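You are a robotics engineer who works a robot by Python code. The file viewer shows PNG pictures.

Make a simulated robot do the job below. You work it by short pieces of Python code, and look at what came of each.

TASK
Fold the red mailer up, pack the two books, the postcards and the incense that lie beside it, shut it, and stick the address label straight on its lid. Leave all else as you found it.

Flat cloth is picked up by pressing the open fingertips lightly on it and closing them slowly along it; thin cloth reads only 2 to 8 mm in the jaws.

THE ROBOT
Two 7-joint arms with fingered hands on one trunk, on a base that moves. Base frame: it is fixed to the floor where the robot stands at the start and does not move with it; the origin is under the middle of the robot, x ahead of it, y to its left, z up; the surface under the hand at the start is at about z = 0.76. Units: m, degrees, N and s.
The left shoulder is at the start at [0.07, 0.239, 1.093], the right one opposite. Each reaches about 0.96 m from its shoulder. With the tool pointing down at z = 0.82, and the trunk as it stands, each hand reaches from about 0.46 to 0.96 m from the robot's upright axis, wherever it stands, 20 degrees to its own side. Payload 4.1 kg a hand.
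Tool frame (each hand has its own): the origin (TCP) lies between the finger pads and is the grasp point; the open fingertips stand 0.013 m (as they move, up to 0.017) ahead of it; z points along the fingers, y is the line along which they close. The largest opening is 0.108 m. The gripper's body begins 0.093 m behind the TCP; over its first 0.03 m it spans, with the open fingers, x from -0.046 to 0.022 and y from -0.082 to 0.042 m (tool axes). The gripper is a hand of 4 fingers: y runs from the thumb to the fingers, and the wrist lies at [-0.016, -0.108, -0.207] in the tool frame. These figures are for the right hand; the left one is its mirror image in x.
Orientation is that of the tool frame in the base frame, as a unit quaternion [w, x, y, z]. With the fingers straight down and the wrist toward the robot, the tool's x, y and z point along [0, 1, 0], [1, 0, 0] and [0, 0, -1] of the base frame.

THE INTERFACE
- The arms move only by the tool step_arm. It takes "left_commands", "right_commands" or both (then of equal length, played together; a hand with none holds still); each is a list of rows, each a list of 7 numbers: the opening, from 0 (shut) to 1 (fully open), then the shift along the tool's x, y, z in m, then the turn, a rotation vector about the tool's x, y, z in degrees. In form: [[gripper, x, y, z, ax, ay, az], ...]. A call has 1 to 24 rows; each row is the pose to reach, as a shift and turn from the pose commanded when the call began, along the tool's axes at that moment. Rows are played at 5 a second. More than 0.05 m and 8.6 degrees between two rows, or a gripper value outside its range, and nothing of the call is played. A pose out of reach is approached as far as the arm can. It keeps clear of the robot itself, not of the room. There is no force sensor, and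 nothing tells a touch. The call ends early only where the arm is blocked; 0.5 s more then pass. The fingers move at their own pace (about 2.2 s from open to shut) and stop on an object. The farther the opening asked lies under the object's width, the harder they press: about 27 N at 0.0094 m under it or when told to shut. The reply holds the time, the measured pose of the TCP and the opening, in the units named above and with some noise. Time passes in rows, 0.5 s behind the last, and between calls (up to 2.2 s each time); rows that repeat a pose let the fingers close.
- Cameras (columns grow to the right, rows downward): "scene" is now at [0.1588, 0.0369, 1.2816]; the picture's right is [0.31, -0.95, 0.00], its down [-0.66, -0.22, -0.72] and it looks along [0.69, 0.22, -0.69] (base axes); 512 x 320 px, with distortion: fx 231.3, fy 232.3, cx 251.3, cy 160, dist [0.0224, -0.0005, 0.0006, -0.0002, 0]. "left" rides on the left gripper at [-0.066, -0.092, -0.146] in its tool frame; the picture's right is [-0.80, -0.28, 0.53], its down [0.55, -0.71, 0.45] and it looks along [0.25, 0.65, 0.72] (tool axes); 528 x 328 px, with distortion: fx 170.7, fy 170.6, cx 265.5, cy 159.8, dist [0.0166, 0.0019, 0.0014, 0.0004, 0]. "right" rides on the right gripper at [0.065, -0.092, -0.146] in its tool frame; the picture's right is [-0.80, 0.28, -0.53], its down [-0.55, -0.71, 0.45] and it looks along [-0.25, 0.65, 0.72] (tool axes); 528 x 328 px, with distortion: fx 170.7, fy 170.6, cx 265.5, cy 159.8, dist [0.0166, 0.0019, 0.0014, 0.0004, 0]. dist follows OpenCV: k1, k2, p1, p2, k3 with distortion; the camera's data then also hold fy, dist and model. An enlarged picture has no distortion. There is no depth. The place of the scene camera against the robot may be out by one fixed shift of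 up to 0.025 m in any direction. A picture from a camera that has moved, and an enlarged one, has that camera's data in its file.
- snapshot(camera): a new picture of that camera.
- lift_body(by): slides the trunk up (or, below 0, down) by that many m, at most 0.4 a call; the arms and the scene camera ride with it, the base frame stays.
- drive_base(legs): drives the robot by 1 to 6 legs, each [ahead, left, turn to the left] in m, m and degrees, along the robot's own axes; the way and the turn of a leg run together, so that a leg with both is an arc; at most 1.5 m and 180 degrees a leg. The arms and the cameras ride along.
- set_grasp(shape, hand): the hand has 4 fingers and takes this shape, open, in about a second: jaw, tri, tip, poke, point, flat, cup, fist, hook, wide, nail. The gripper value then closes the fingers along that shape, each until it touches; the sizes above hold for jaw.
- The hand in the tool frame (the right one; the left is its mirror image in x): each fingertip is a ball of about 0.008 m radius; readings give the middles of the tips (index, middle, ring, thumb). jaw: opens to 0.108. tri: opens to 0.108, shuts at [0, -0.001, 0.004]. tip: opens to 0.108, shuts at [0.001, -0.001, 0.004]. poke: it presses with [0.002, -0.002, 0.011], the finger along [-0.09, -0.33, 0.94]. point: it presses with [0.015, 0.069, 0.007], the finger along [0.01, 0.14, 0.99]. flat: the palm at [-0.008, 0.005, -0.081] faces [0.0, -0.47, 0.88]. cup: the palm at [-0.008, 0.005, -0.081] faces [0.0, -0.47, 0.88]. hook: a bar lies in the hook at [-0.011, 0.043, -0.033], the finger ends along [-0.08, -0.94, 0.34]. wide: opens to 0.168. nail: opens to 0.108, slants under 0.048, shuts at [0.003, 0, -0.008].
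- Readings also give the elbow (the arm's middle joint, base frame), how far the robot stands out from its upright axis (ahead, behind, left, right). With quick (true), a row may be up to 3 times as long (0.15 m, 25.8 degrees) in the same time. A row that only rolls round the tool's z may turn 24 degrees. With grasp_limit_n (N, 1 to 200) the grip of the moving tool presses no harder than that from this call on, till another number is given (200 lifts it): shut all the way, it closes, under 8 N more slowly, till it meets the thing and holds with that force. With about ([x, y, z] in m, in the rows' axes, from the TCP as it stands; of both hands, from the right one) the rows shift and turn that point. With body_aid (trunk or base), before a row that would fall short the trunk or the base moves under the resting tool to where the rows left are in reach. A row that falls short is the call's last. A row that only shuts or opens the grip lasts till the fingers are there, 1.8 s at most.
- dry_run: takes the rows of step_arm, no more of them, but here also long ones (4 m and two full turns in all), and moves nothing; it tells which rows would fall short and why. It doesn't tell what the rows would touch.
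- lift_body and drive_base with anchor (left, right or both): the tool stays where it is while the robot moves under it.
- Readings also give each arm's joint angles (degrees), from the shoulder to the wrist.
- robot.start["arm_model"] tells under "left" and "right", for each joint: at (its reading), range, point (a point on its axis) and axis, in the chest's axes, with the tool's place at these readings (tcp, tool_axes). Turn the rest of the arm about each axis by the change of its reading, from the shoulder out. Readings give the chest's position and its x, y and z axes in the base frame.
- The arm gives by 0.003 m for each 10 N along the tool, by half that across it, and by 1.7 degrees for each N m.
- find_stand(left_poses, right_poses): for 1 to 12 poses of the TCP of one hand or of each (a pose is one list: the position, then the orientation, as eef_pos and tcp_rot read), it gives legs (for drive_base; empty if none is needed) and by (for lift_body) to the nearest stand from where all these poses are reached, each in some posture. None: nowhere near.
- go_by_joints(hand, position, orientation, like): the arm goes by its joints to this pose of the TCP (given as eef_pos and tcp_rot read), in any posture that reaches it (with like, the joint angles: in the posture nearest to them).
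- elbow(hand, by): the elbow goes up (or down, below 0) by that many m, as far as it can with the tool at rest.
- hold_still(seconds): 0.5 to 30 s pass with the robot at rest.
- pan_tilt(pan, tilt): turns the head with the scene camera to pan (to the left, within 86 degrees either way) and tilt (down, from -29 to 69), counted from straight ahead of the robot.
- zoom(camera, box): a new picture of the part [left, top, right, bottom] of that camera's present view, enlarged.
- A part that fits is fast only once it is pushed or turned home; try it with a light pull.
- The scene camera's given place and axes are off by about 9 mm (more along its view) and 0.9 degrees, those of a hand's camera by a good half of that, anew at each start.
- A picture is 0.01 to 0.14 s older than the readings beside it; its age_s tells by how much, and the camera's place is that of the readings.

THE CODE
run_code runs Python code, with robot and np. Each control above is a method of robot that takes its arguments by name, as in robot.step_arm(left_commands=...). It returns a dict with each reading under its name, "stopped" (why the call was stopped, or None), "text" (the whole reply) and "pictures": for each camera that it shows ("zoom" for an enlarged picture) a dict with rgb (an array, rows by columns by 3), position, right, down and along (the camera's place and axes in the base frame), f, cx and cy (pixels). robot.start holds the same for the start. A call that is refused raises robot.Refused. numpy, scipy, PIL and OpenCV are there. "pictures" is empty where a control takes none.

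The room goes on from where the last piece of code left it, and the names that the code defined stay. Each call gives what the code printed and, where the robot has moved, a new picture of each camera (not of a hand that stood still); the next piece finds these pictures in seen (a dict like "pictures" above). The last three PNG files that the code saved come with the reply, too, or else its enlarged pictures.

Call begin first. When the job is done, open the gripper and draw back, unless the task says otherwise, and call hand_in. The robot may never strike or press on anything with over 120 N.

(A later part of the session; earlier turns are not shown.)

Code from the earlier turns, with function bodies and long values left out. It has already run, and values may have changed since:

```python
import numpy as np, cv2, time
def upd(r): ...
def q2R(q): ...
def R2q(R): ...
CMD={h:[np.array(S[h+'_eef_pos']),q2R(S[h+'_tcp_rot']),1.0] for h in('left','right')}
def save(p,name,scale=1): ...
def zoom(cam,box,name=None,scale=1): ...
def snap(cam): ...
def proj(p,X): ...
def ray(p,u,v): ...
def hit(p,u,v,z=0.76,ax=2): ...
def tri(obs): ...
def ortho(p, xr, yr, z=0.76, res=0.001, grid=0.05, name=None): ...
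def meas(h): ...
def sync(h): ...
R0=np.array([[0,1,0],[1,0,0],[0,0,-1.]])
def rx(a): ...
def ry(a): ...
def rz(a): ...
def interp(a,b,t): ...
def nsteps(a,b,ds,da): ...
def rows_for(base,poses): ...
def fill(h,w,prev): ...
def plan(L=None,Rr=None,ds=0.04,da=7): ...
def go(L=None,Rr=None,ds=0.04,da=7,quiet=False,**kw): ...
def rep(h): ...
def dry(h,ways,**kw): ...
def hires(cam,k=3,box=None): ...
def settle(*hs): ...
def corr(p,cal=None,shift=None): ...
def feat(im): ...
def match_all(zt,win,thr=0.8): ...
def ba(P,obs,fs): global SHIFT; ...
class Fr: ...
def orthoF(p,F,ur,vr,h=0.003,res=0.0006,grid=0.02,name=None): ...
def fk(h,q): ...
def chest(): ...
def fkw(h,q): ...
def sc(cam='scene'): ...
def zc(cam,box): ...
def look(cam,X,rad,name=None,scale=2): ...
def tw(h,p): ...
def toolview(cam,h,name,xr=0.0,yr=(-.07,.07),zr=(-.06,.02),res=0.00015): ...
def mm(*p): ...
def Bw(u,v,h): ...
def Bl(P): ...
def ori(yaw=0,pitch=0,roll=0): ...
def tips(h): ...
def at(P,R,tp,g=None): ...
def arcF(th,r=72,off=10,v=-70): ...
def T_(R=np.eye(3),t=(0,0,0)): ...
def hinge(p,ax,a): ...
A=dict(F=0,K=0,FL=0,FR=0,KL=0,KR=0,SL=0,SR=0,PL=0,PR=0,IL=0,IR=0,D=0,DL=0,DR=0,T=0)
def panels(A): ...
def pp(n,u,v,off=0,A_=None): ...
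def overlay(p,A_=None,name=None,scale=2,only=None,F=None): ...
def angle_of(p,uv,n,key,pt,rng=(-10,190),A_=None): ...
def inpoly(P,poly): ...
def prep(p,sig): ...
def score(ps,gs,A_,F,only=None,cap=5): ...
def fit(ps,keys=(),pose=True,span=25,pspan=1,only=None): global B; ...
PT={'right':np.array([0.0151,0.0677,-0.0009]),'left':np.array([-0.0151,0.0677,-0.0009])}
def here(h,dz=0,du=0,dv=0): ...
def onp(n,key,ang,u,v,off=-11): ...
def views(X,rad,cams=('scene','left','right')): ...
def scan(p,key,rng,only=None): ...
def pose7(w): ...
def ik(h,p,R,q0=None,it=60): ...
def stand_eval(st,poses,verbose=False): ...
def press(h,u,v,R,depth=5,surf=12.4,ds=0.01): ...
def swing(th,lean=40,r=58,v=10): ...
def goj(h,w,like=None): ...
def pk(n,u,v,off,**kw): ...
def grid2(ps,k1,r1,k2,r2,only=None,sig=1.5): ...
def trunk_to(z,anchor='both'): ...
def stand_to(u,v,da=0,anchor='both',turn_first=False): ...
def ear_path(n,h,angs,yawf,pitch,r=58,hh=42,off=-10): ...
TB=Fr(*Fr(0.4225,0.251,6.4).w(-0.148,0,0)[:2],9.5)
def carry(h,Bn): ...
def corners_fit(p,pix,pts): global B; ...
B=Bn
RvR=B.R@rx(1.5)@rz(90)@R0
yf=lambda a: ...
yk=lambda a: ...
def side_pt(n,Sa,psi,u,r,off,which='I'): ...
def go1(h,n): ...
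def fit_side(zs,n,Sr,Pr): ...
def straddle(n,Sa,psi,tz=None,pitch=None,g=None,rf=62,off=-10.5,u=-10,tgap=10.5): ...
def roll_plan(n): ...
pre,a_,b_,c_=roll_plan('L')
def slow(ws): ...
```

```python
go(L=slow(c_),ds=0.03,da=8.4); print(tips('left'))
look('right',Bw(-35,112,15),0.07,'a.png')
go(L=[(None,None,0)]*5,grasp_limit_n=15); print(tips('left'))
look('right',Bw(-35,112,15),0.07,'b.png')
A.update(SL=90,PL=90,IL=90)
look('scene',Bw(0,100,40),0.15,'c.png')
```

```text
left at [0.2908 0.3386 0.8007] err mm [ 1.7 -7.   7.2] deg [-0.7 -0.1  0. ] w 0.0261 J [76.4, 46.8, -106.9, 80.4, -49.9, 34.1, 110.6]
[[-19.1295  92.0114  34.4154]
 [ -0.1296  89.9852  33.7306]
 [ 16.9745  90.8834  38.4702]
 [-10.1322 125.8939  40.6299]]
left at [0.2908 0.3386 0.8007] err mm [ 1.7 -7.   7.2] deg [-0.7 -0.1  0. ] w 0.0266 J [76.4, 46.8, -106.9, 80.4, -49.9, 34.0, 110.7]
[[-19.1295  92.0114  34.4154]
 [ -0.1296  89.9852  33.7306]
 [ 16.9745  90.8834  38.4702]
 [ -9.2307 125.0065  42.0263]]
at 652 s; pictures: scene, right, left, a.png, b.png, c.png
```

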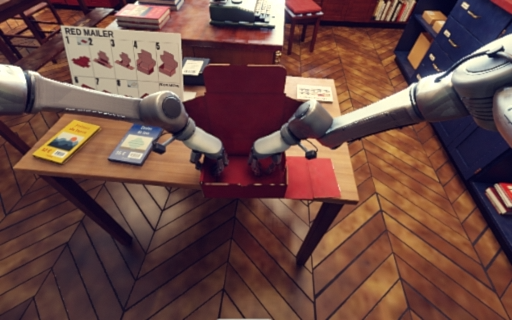

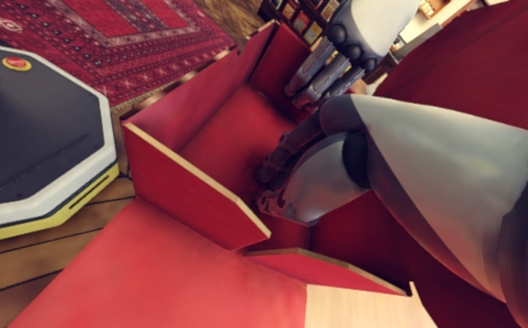

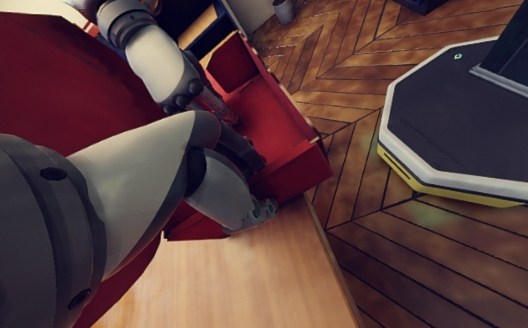

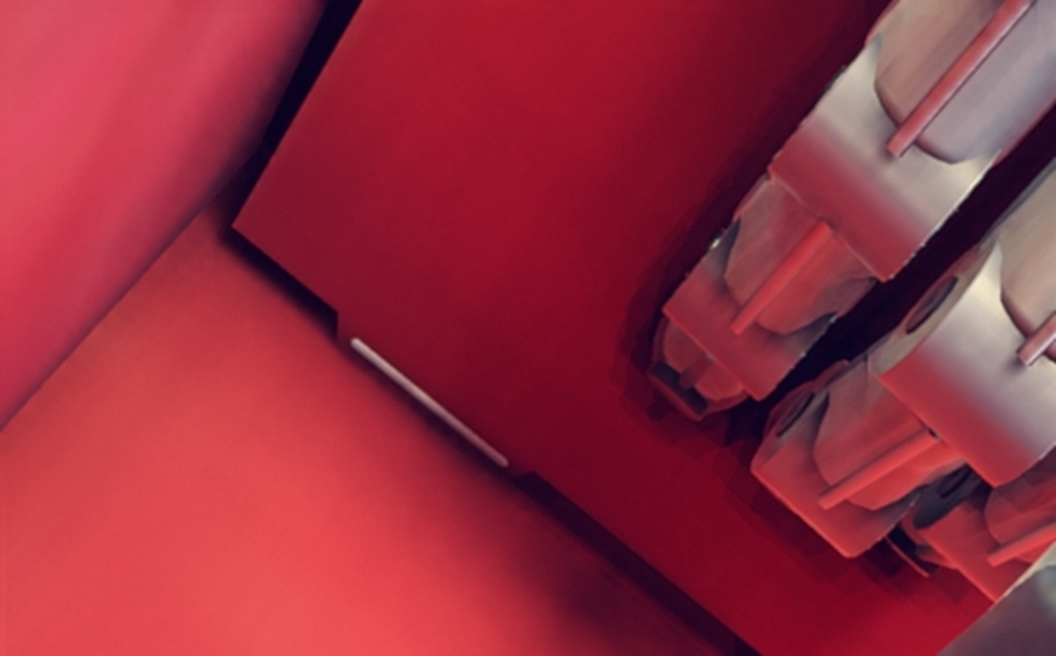

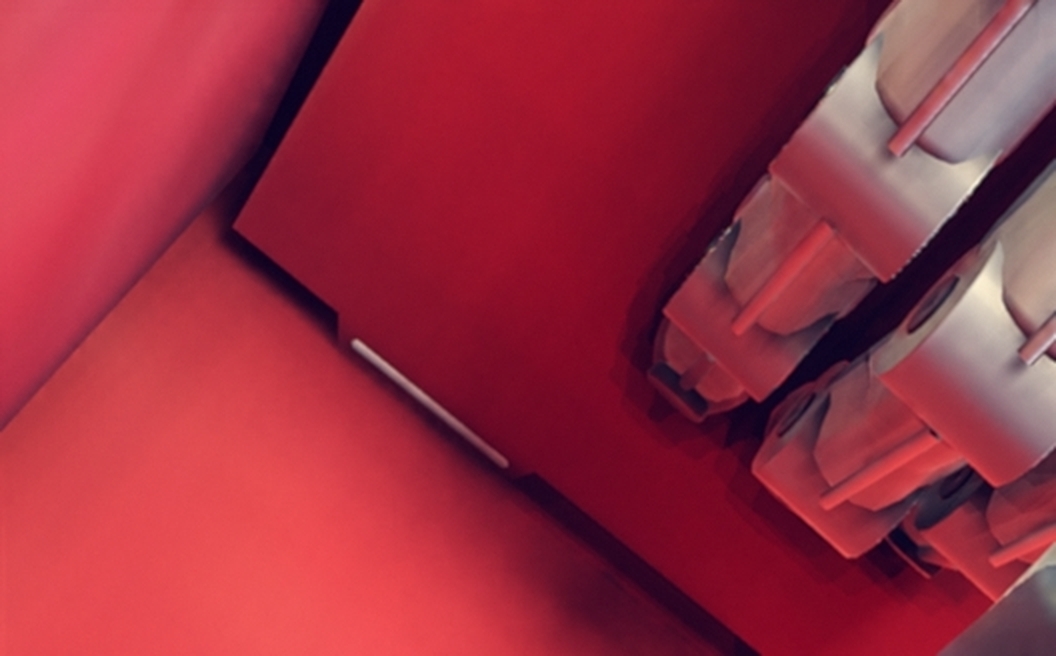

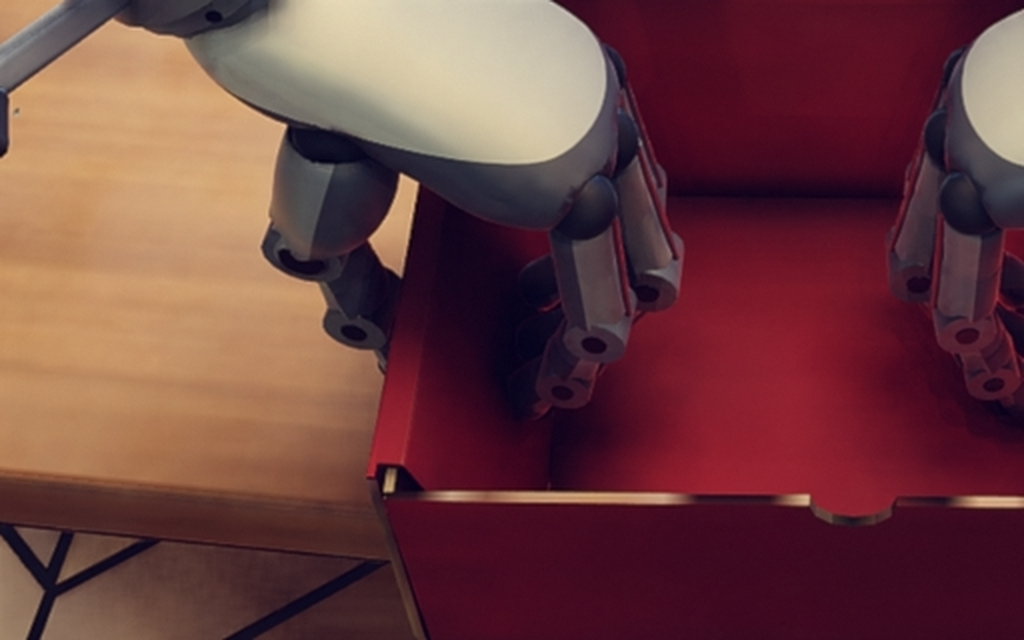

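```python
ims=[]
for dz,dv in((4,-3),(4,-2),(3,0)):
    go(L=[(here('left',dz,0,dv),None,0)],ds=0.002); upd(robot.hold_still(seconds=0.6)); print(np.round(tips('left')[[1,3]],1).tolist())
    ims.append(look('right',Bw(-35,112,15),0.07)['rgb'])
save(np.hstack(ims),'a.png')
look('scene',Bw(0,100,40),0.15,'c.png')
```

```text
left at [0.2907 0.3384 0.8009] err mm [ 0.8 -4.3  3.4] deg [-0.3 -0.1  0. ] w 0.0266 J [76.7, 46.6, -107.2, 80.5, -50.1, 34.0, 111.1]
[[0.0, 90.9, 34.0], [-10.5, 126.5, 40.8]]
left at [0.2905 0.3399 0.7999] err mm [ 0.  -0.8 -1.6] deg [-0.2  0.   0. ] w 0.026 J [77.1, 46.6, -107.5, 80.8, -50.3, 34.0, 111.7]
[[-1.3, 91.8, 34.5], [-10.3, 128.0, 39.9]]
left at [0.2903 0.3396 0.8032] err mm [-0.2 -1.1 -1.3] deg [-0.1  0.2  0. ] w 0.0251 J [77.3, 46.7, -107.5, 80.9, -50.3, 34.1, 111.9]
[[-1.7, 92.3, 36.6], [-10.5, 127.7, 43.2]]
at 657 s; pictures: scene, a.png, c.png
```

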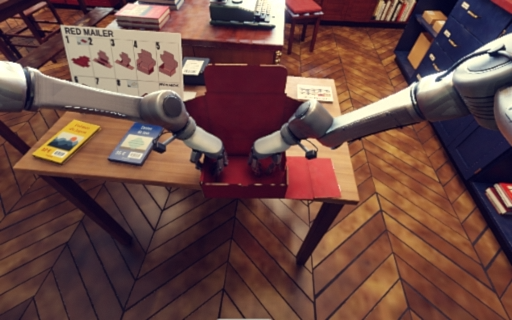

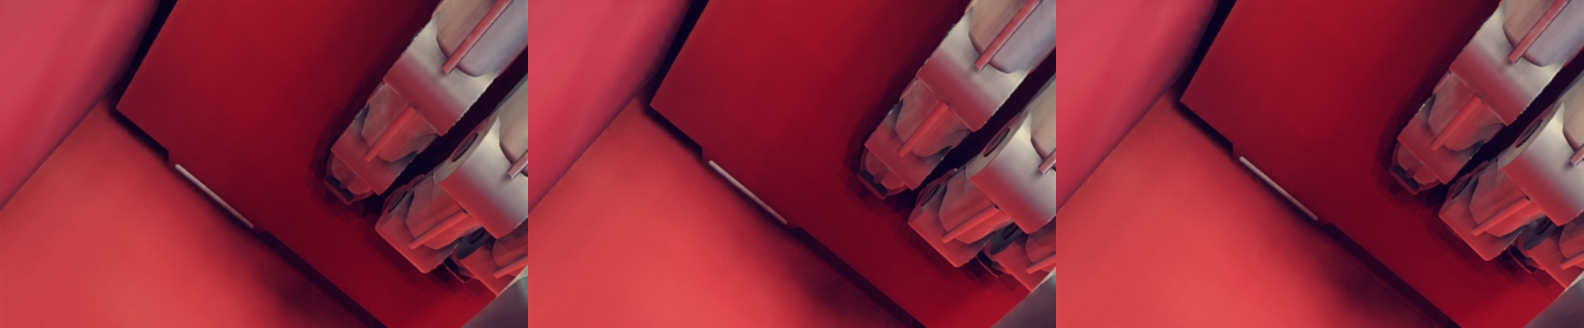

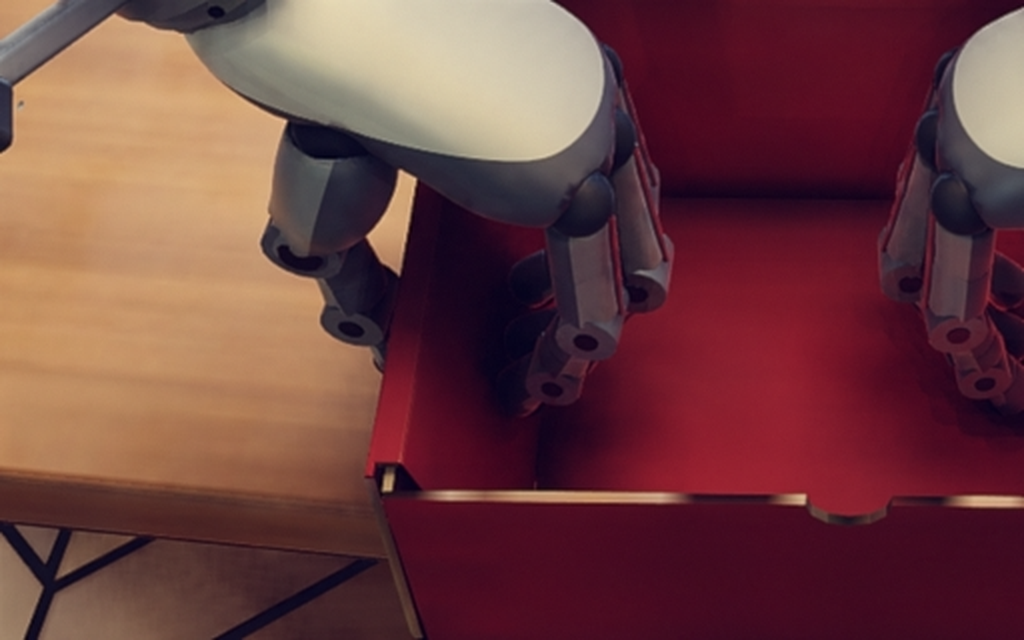

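```python
ims=[]
go(L=[(None,None,0)]*5,grasp_limit_n=28); print(np.round(tips('left')[[1,3]],1).tolist())
ims.append(look('right',Bw(-35,112,15),0.07)['rgb'])
for dp in(4,4):
    Rn_=B.R@rx(-dp)@B.R.T@CMD['left'][1]
    go(L=[(here('left',0,0,1.5),Rn_,0)],ds=0.002,da=1); upd(robot.hold_still(seconds=0.6)); print(np.round(tips('left')[[1,3]],1).tolist())
    ims.append(look('right',Bw(-35,112,15),0.07)['rgb'])
save(np.hstack(ims),'a.png')
look('scene',Bw(0,100,40),0.15,'c.png')
```

```text
left at [0.2898 0.3414 0.8028] err mm [-0.7  0.7 -1.7] deg [0.  0.1 0.1] w 0.0124 J [77.4, 46.9, -107.6, 81.0, -50.4, 34.1, 112.0]
[[-0.6, 102.8, 38.5], [-12.4, 122.4, 43.7]]
left at [0.2902 0.3413 0.804 ] err mm [ 0.1 -0.9 -0.5] deg [-0.2  0.4 -0.1] w 0.01 J [73.8, 48.6, -103.8, 81.0, -47.7, 34.6, 106.8]
[[-1.3, 103.4, 40.3], [-12.0, 122.2, 44.1]]
left at [0.2897 0.3435 0.8043] err mm [ 0.  -0.1 -0.2] deg [0.2 0.6 0.2] w 0.0083 J [70.4, 49.9, -100.3, 80.9, -45.2, 35.1, 102.3]
[[-0.2, 104.6, 41.7], [-11.2, 125.1, 43.7]]
at 663 s; pictures: scene, left, a.png, c.png
```

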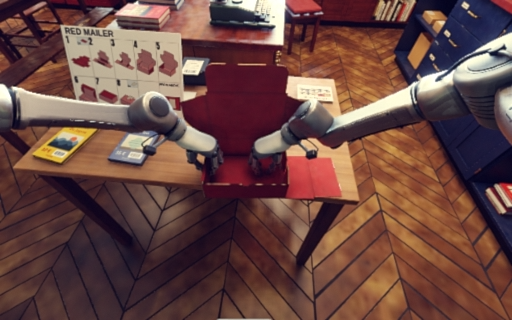

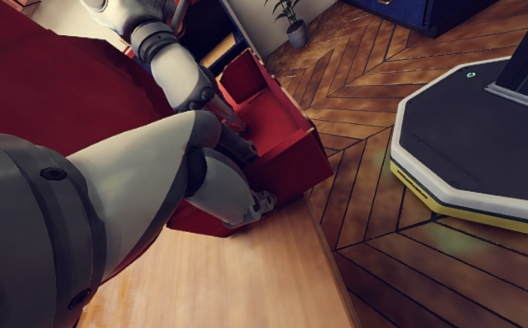

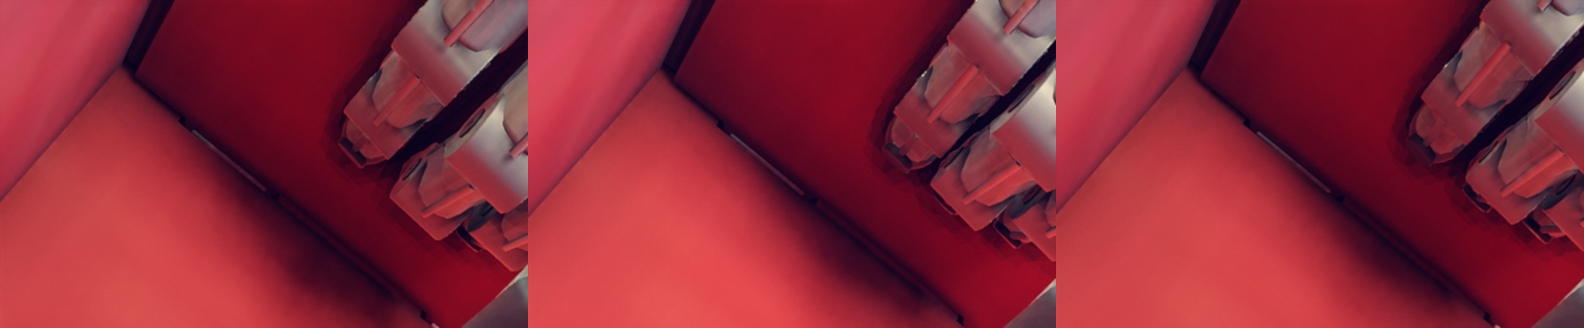

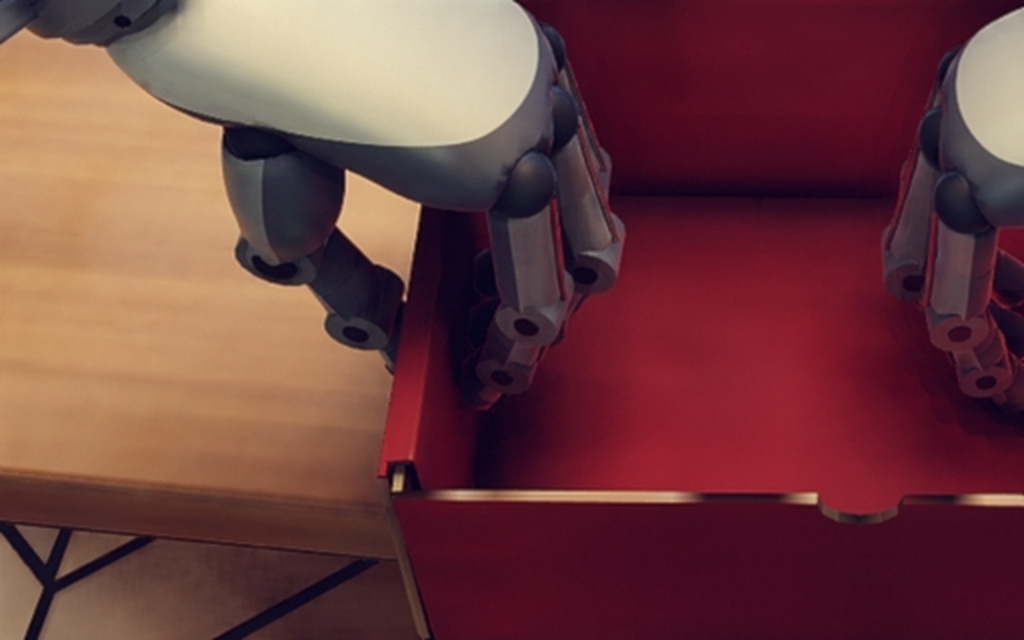

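```python
look('right',Bw(-44,114,3),0.03,'a.png')
go(L=[(here('left',-4,0,1),None,0)],ds=0.002); upd(robot.hold_still(seconds=1)); print(np.round(tips('left')[[1,3]],1).tolist())
look('right',Bw(-44,114,3),0.03,'b.png')
```

```text
left at [0.2888 0.3428 0.8017] err mm [-0.6 -1.8  1.2] deg [0.1 0.5 0.2] w 0.0087 J [70.1, 49.8, -100.2, 80.7, -45.1, 35.0, 102.0]
[[-1.6, 104.6, 38.5], [-11.8, 124.6, 40.7]]
at 665 s; pictures: scene, a.png, b.png
```

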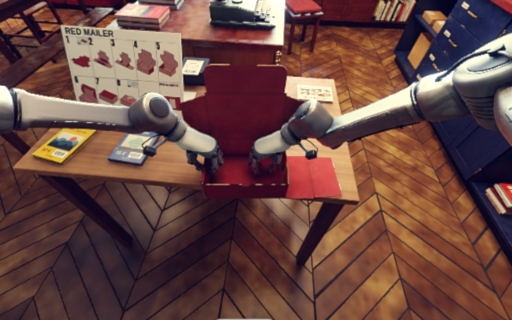

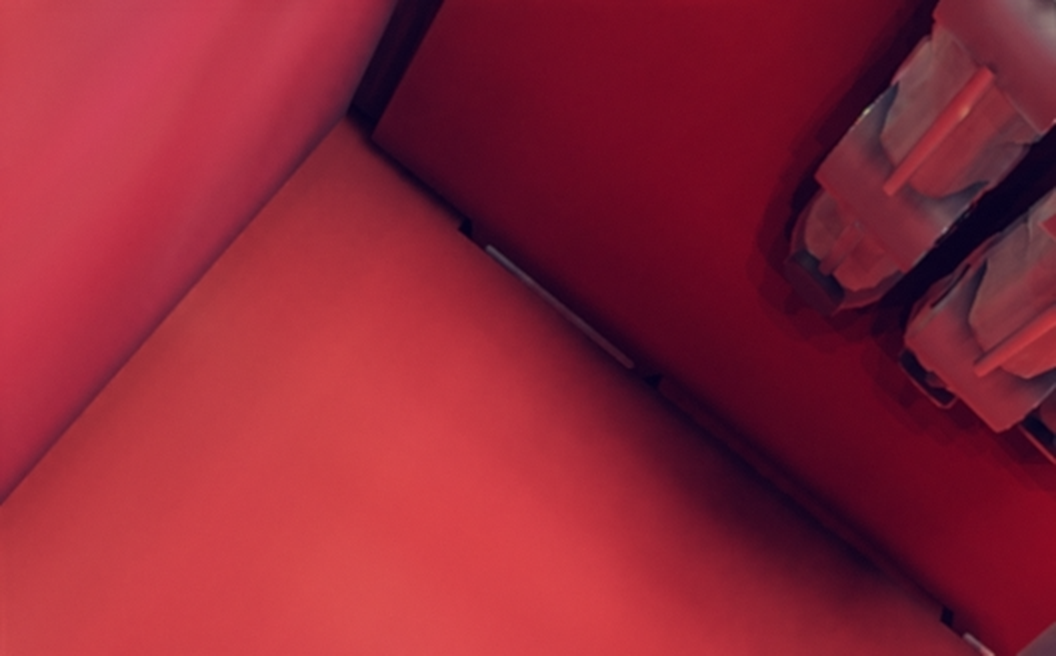

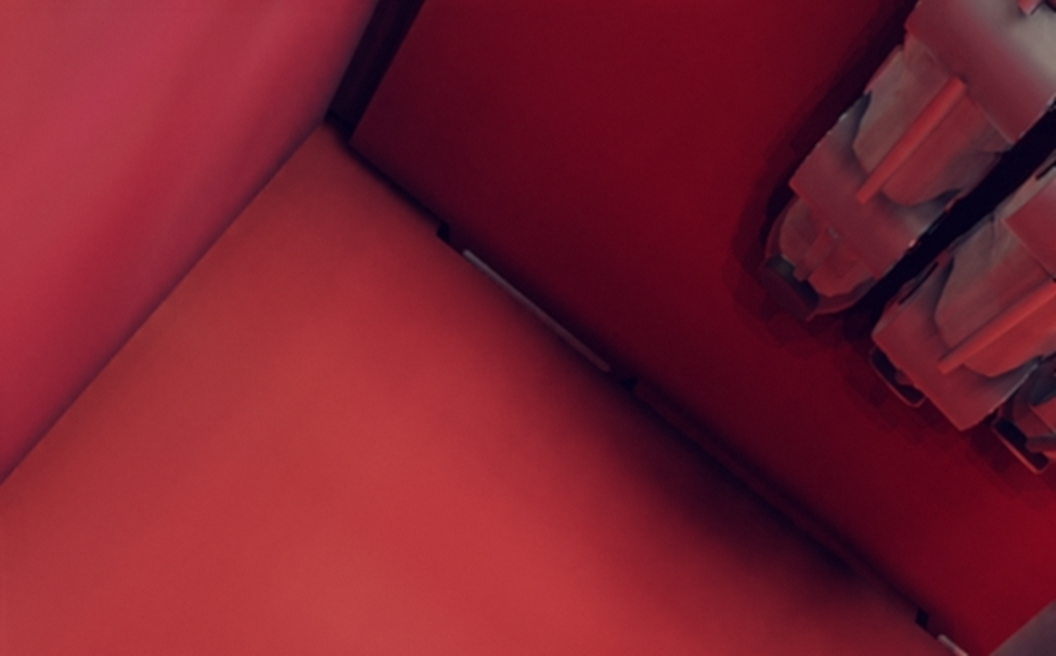

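```python
upd(robot.hold_still(seconds=6))
go(L=[(here('left',1),None,0.4)]+[(None,None,0.4)]*4)
look('right',Bw(-44,114,3),0.03,'a.png')
go(L=[(here('left',90),None),(Bw(-60,260,170),ori(-65,15),0.8)],ds=0.025); settle('left')
zs=[look('scene',Bw(0,60,60),0.25),look('right',Bw(0,100,40),0.15)]
overlay(zs[0],name='b.png'); save(zs[1],'c.png',2)
```

```text
left at [0.2886 0.3451 0.8004] err mm [-0.8  0.5 -1.1] deg [0.1 0.5 0.3] w 0.0404 J [70.0, 50.0, -100.3, 80.9, -45.2, 34.8, 102.0]
left at [0.2017 0.47   0.9297] err mm [-1.8 -0.2 -0.3] deg [0.1 0.2 0.1] w 0.085 J [54.4, 84.7, -83.7, 108.1, -30.5, 23.1, 97.1]
at 677 s; pictures: scene, left, a.png, b.png, c.png
```

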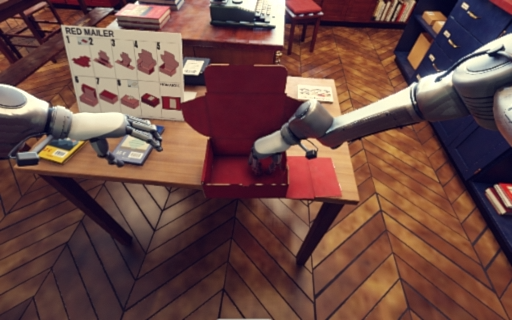

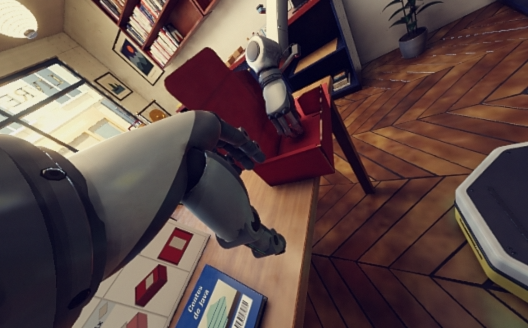

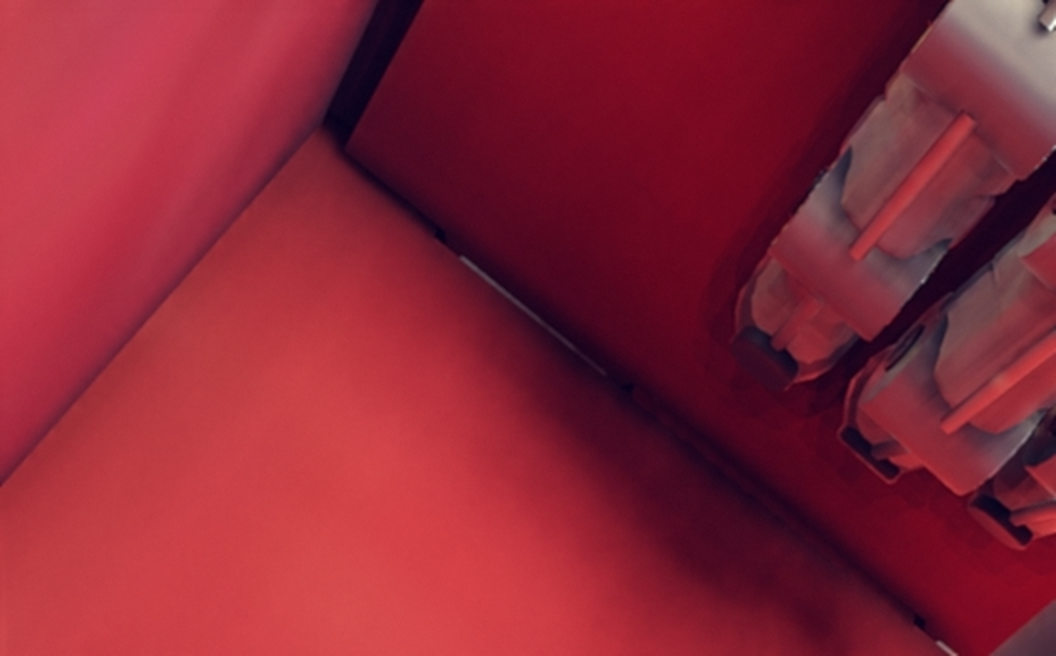

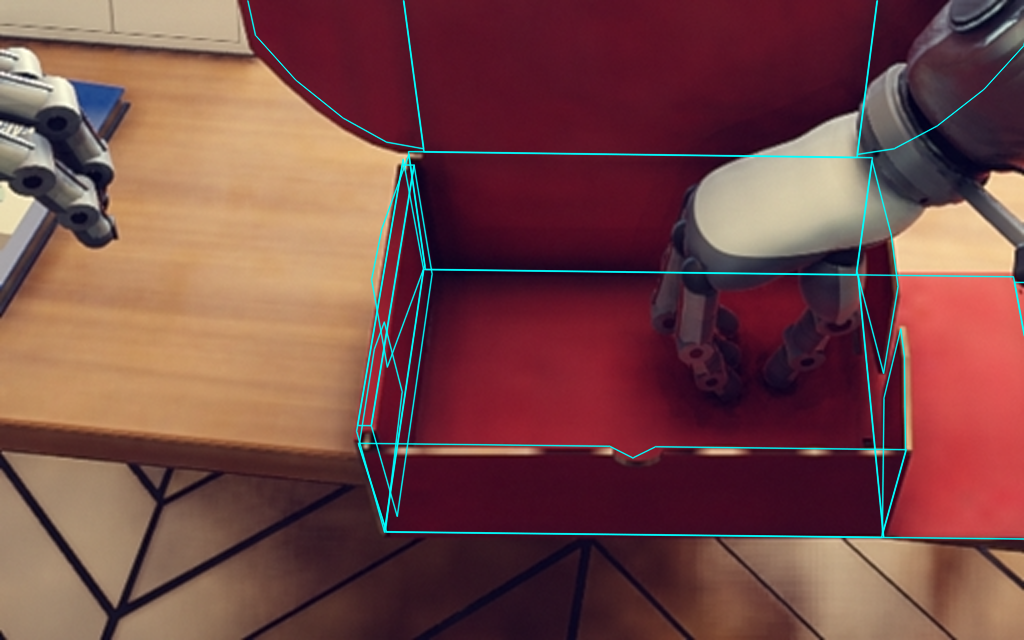

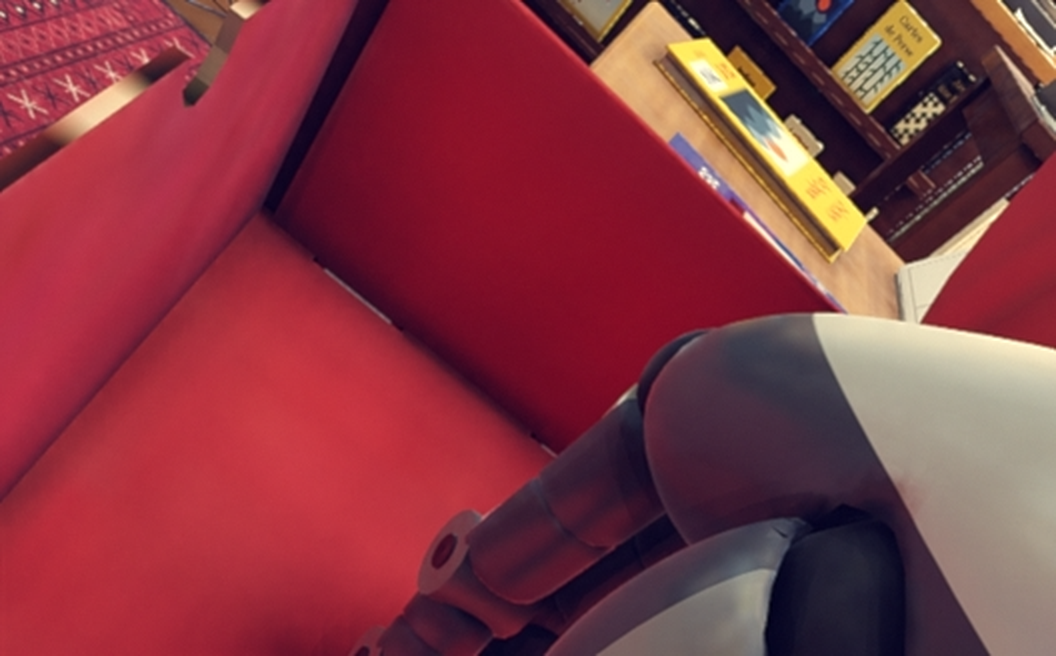

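```python
go(Rr=[(here('right',130,-10,0),None),(Bw(-120,-300,200),ori(40,20))],ds=0.03,quiet=True); settle('right')
z=look('scene',Bw(0,0,90),0.4); A.update(F=85,K=86,FL=90,KL=90); fit(z,only=['B','SR','IR','D','T','DR','DL','F'],pspan=0.4); fit(z,['F','K'],pose=False,span=5); overlay(z,name='a.png')
Rw=ori(-90,0)
go(L=[(Bw(-12,118,140),Rw,0.45),(None,None,0.45)],quiet=True); settle('left')
go(L=[(Bw(-12,118,55),Rw)],ds=0.02,quiet=True); go(L=[(None,None,0)]*2,grasp_limit_n=10)
Bn=Fr(*TB.w(0.058,-0.012,0)[:2],TB.a-5.5)
ws=[]
for t in np.linspace(0.2,1,5):
    Bt=Fr(*(B.o+(Bn.o-B.o)*t)[:2],B.a+(Bn.a-B.a)*t); ws.append(carry('left',Bt))
go(L=ws,ds=0.004,da=1.2); B=Bn
go(L=[(None,None,0.45)]*4,quiet=True); go(L=[(here('left',90),None),(Bw(-40,150,160),ori(-80),0.1)],quiet=True); settle('left')
stand_to(-600,0,0)
z=look('scene',Bw(0,0,90),0.4); fit(z,only=['B','SR','IR','D','T','DR','DL','F'],pspan=1.2); overlay(z,name='b.png'); print(TB.l(B.o),B.a-TB.a)
```

```text
moved [-2.6  0.8  1. ] B [0.3268 0.2351] 16.2 {}
moved [0 0 0] B [0.3268 0.2351] 16.2 {'F': 85.2, 'K': 84.2}
left at [0.2817 0.344  0.8149] err mm [-0.7 -1.1 -0.1] deg [-0.1 -0.   0.4] w 0.0053 J [70.6, 52.1, -100.0, 84.0, -46.3, 33.6, 104.2]
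left at [0.3128 0.3476 0.8156] err mm [-1.6 -1.5  0.6] deg [ 0.  -0.2  0.2] w 0.0054 J [70.1, 46.1, -96.6, 71.4, -42.5, 47.7, 89.8]
robot in B [-599.   -2.    0.] 0.0 chest 1.2264
moved [7.1 3.7 2.6] B [0.3414 0.2364] 6.62 {}
[ 0.0654 -0.009   0.    ] -2.875
at 701 s; pictures: scene, right, left, a.png, b.png
```

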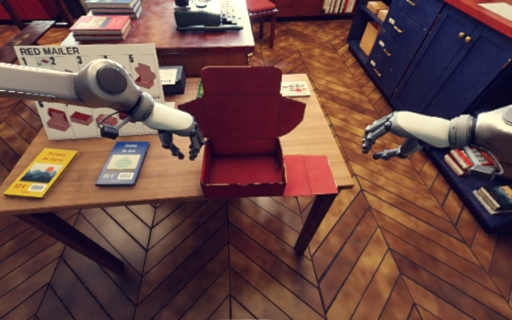

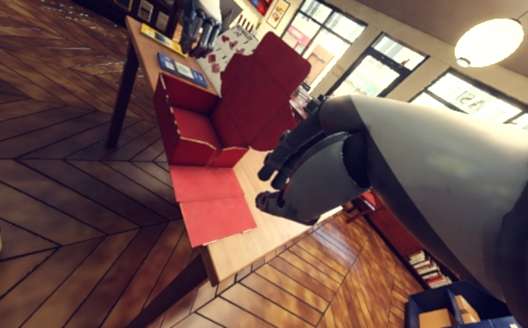

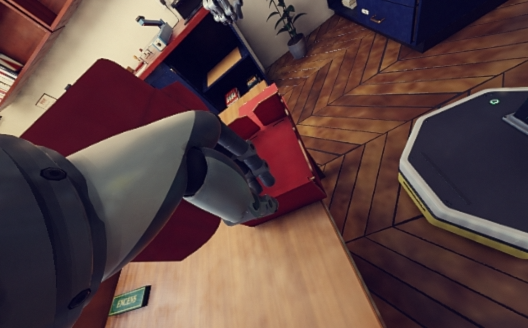

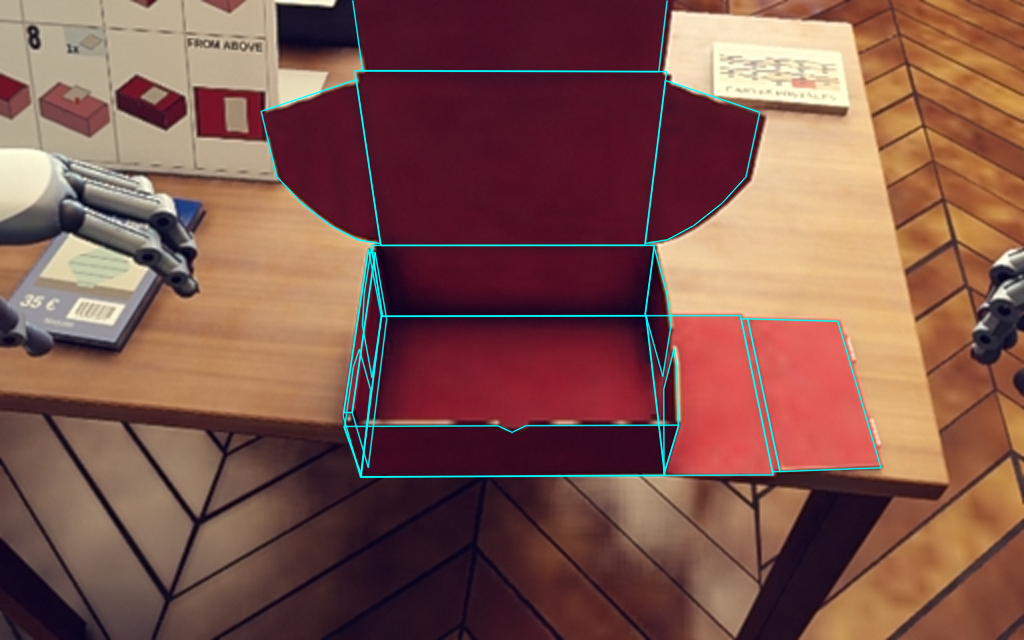

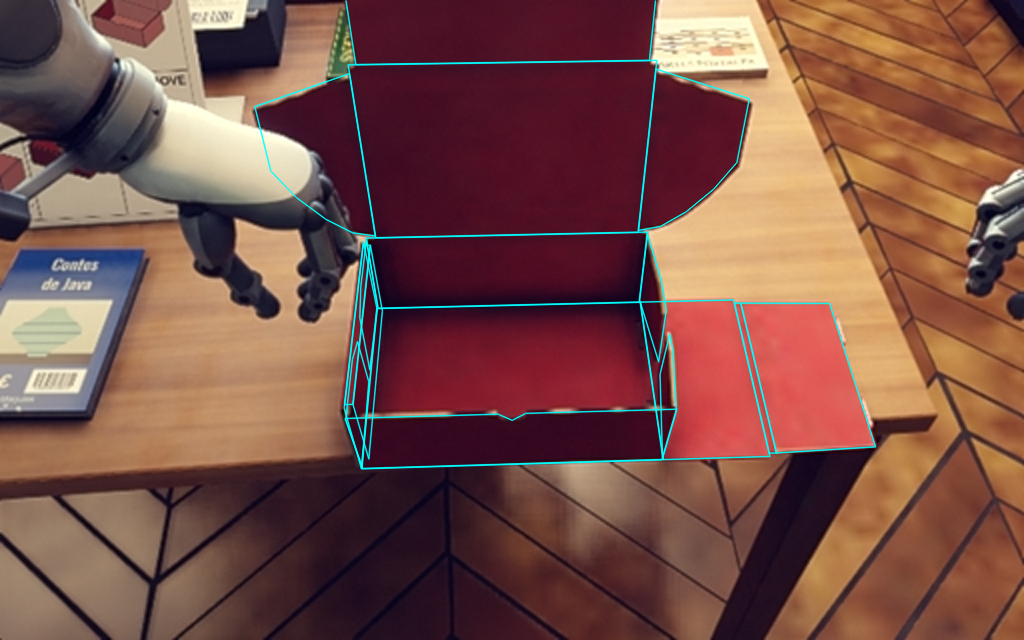

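```python
Rv=B.R@rx(-1.5)@rz(-90)@R0
upd(robot.set_grasp(shape='point',hand='right')); CMD['right'][2]=1
go(L=[(Bw(5,62,140),Rv,0.1),(None,None,0.1)],quiet=True); settle('left','right')
go(L=[(Bw(8,62,30),Rv)],ds=0.03,quiet=True); go(L=[press('left',8,62,Rv,5.5)],ds=0.008)
def go1(h,n,u0=-58):
    s=1 if n=='L' else -1; w=[]
    for Sa in range(0,89,8):
        w.append(at(side_pt(n,Sa,min(12,Sa*0.5),u0 if Sa<8 else -58,62,-10-7*np.cos(np.radians(Sa))),ori(-20*s,60-20*Sa/88),PT[h]))
    for psi in range(20,101,8):
        w.append(at(side_pt(n,89,psi,-58,62,-9),ori(-20*s,40),PT[h]))
    return w
w=go1('right','R',-64); pre=[at((-135,-300,60),ori(20,45),PT['right']),at((-115,-293,-20),ori(20,60),PT['right']),at((-64,-275,-20),ori(20,60),PT['right'])]
dry('right',pre+w[::2])
```

```text
left at [0.3422 0.2985 0.7769] err mm [-0.  -0.4  5.8] deg [ 0.2  0.3 -0.2] w 0.0127 J [66.5, 40.9, -97.4, 70.5, -44.5, 34.3, 101.6]
every row is in reach
right fingertips at the last pose, as now bent (base frame): [[0.29, 0.176, 0.852], [0.215, 0.109, 0.85], [0.217, 0.092, 0.854], [0.252, 0.152, 0.852]]
at 707 s; pictures: scene, right, left
```

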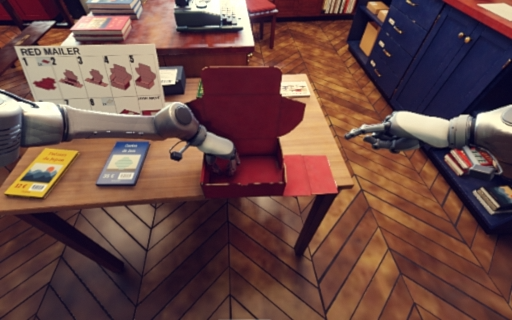

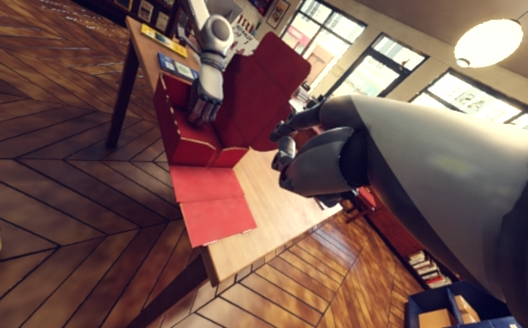

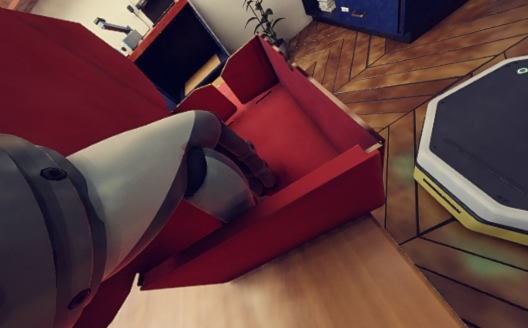

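```python
go(L=[(here('left',12),None)],ds=0.008,quiet=True)
go(L=[(Bw(8,50,22),Rv)],ds=0.008,quiet=True); go(L=[press('left',8,50,Rv,5.5)],ds=0.008)
z=look('scene',Bw(0,0,90),0.35); fit(z,only=['B','SR','IR','D','T','DR','F'],pspan=0.5); overlay(z,name='a.png')
w=go1('right','R',-64); pre=[at((-135,-300,60),ori(20,45),PT['right']),at((-115,-293,-20),ori(20,60),PT['right']),at((-64,-275,-20),ori(20,60),PT['right'])]
go(Rr=pre[:1],quiet=True); settle('right')
go(Rr=pre[1:],ds=0.02)
go(Rr=w[:12],ds=0.012)
A.update(SR=85,PR=8,IR=8)
zs=[look('scene',Bw(0,-80,80),0.25),look('left',Bw(0,-110,60),0.15)]; overlay(zs[0],name='b.png'); save(zs[1],'c.png',2)
```

```text
left at [0.3431 0.2877 0.7754] err mm [-0.5  0.7  4.4] deg [ 0.2  0.2 -0.3] w 0.01 J [67.0, 39.7, -97.7, 70.0, -44.6, 33.8, 102.3]
moved [-0.9  0.1  0.1] B [0.3405 0.2364] 6.78 {}
right at [ 0.2889 -0.0749  0.682 ] err mm [ 2.2 -2.3  1.1] deg [-0.2 -0.2  0.1] w 0.0 J [-8.7, 13.5, -4.2, 67.6, -23.7, 46.1, 32.4]
right at [0.259  0.0705 0.8744] err mm [ 0.6 -0.9  0.3] deg [ 0.2 -0.1 -0.2] w 0.0 J [-3.3, 41.1, -40.7, 124.1, -33.7, -30.7, 63.9]
at 722 s; pictures: scene, right, left, a.png, b.png, c.png
```

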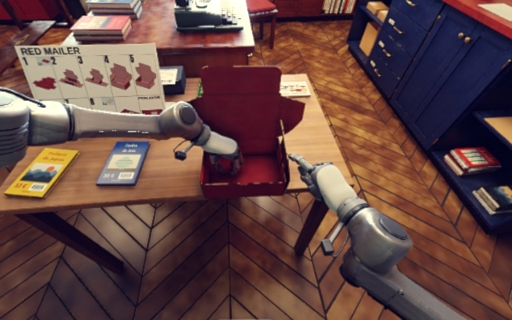

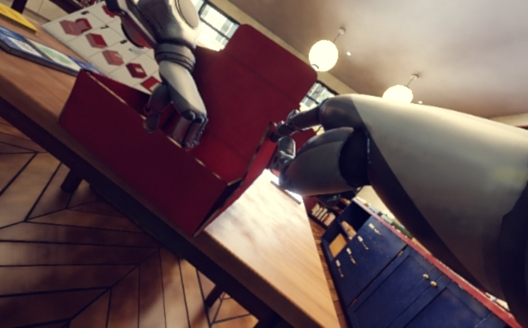

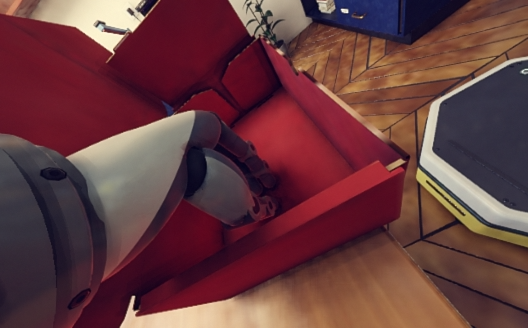

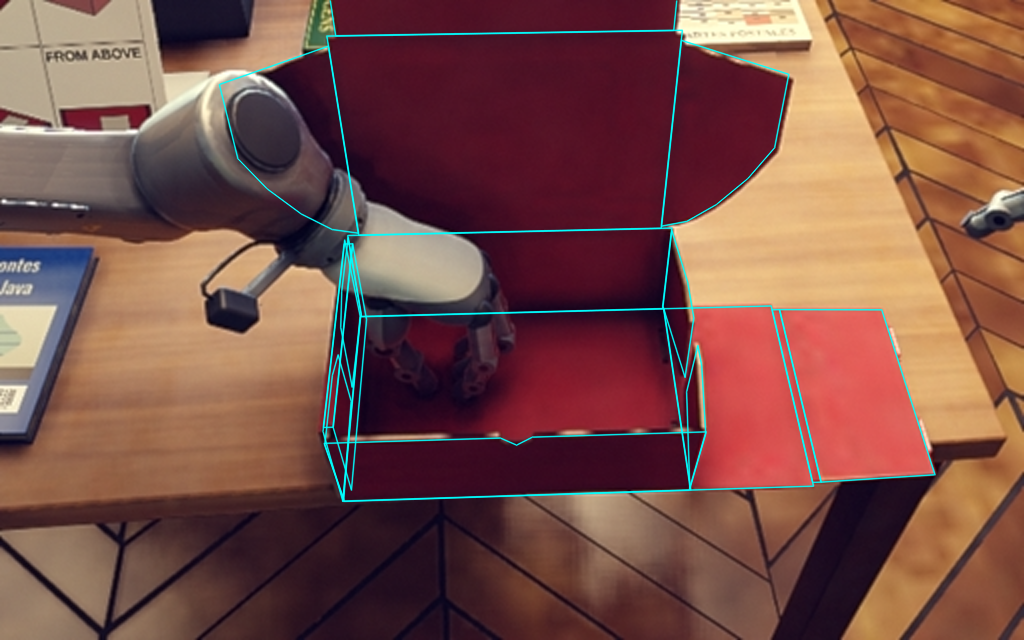

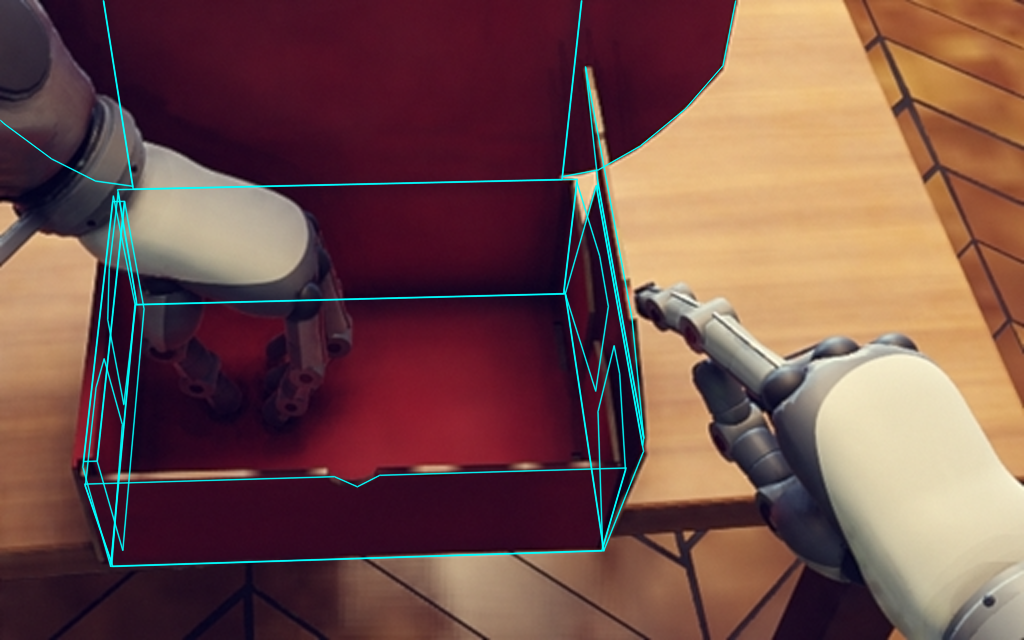

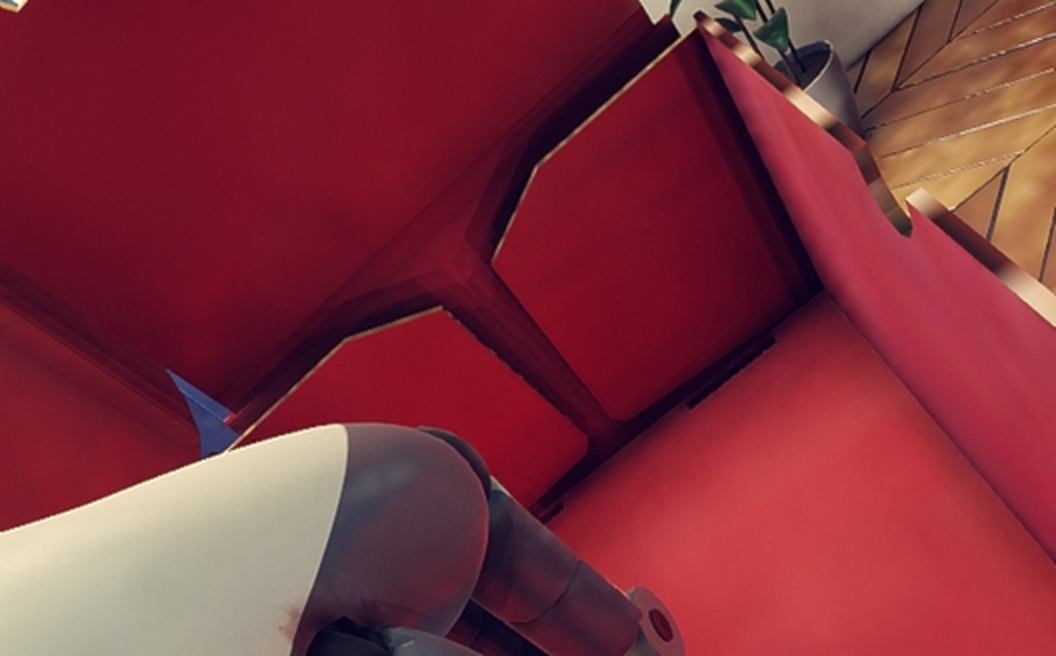

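```python
go(Rr=w[12:],ds=0.01)
upd(robot.hold_still(seconds=6))
A.update(SR=89,PR=48,IR=48); overlay(look('scene',Bw(0,-80,80),0.25),name='a.png')
wb=[at(side_pt('R',Sa,psi,-58,62,-12),ori(20,40),PT['right']) for Sa,psi in[(89,90),(87,80),(82,70),(76,60),(68,52),(60,44),(52,36)]]
go(Rr=wb+[(wb[-1][0]+B.R@mm(-70,-40,0),None)],ds=0.015)
upd(robot.set_grasp(shape='jaw',hand='right')); CMD['right'][2]=1
upd(robot.hold_still(seconds=2))
zs=[look('scene',Bw(0,-100,80),0.25),look('right',Bw(-30,-130,80),0.2)]
fit(zs[:1],only=['B','D','T','DR','F'],pspan=0.3)
fit_side(zs,'R',(54,80,1.5),(36,86,2)); overlay(zs[0],name='b.png'); overlay(zs[1],name='c.png')
```

```text
right at [0.2508 0.1364 0.8082] err mm [ 0.4 -2.1 -0.2] deg [ 0.3 -0.4 -0.1] w 0.0 J [-5.5, 26.9, -42.6, 111.7, -46.1, -24.9, 64.6]
right at [ 0.2017 -0.0457  0.8552] err mm [ 0.2 -2.   1.1] deg [ 0.1 -0.2 -0. ] w 0.0 J [-24.1, 44.7, -21.4, 123.1, -35.3, -8.2, 65.7]
moved [-0.   1.9 -0.9] B [0.3402 0.2382] 5.83 {}
[(777, 67.5, 60.0), (749, 67.5, 62.0), (730, 66.0, 62.0), (703, 66.0, 64.0)]
at 738 s; pictures: scene, right, a.png, b.png, c.png
```

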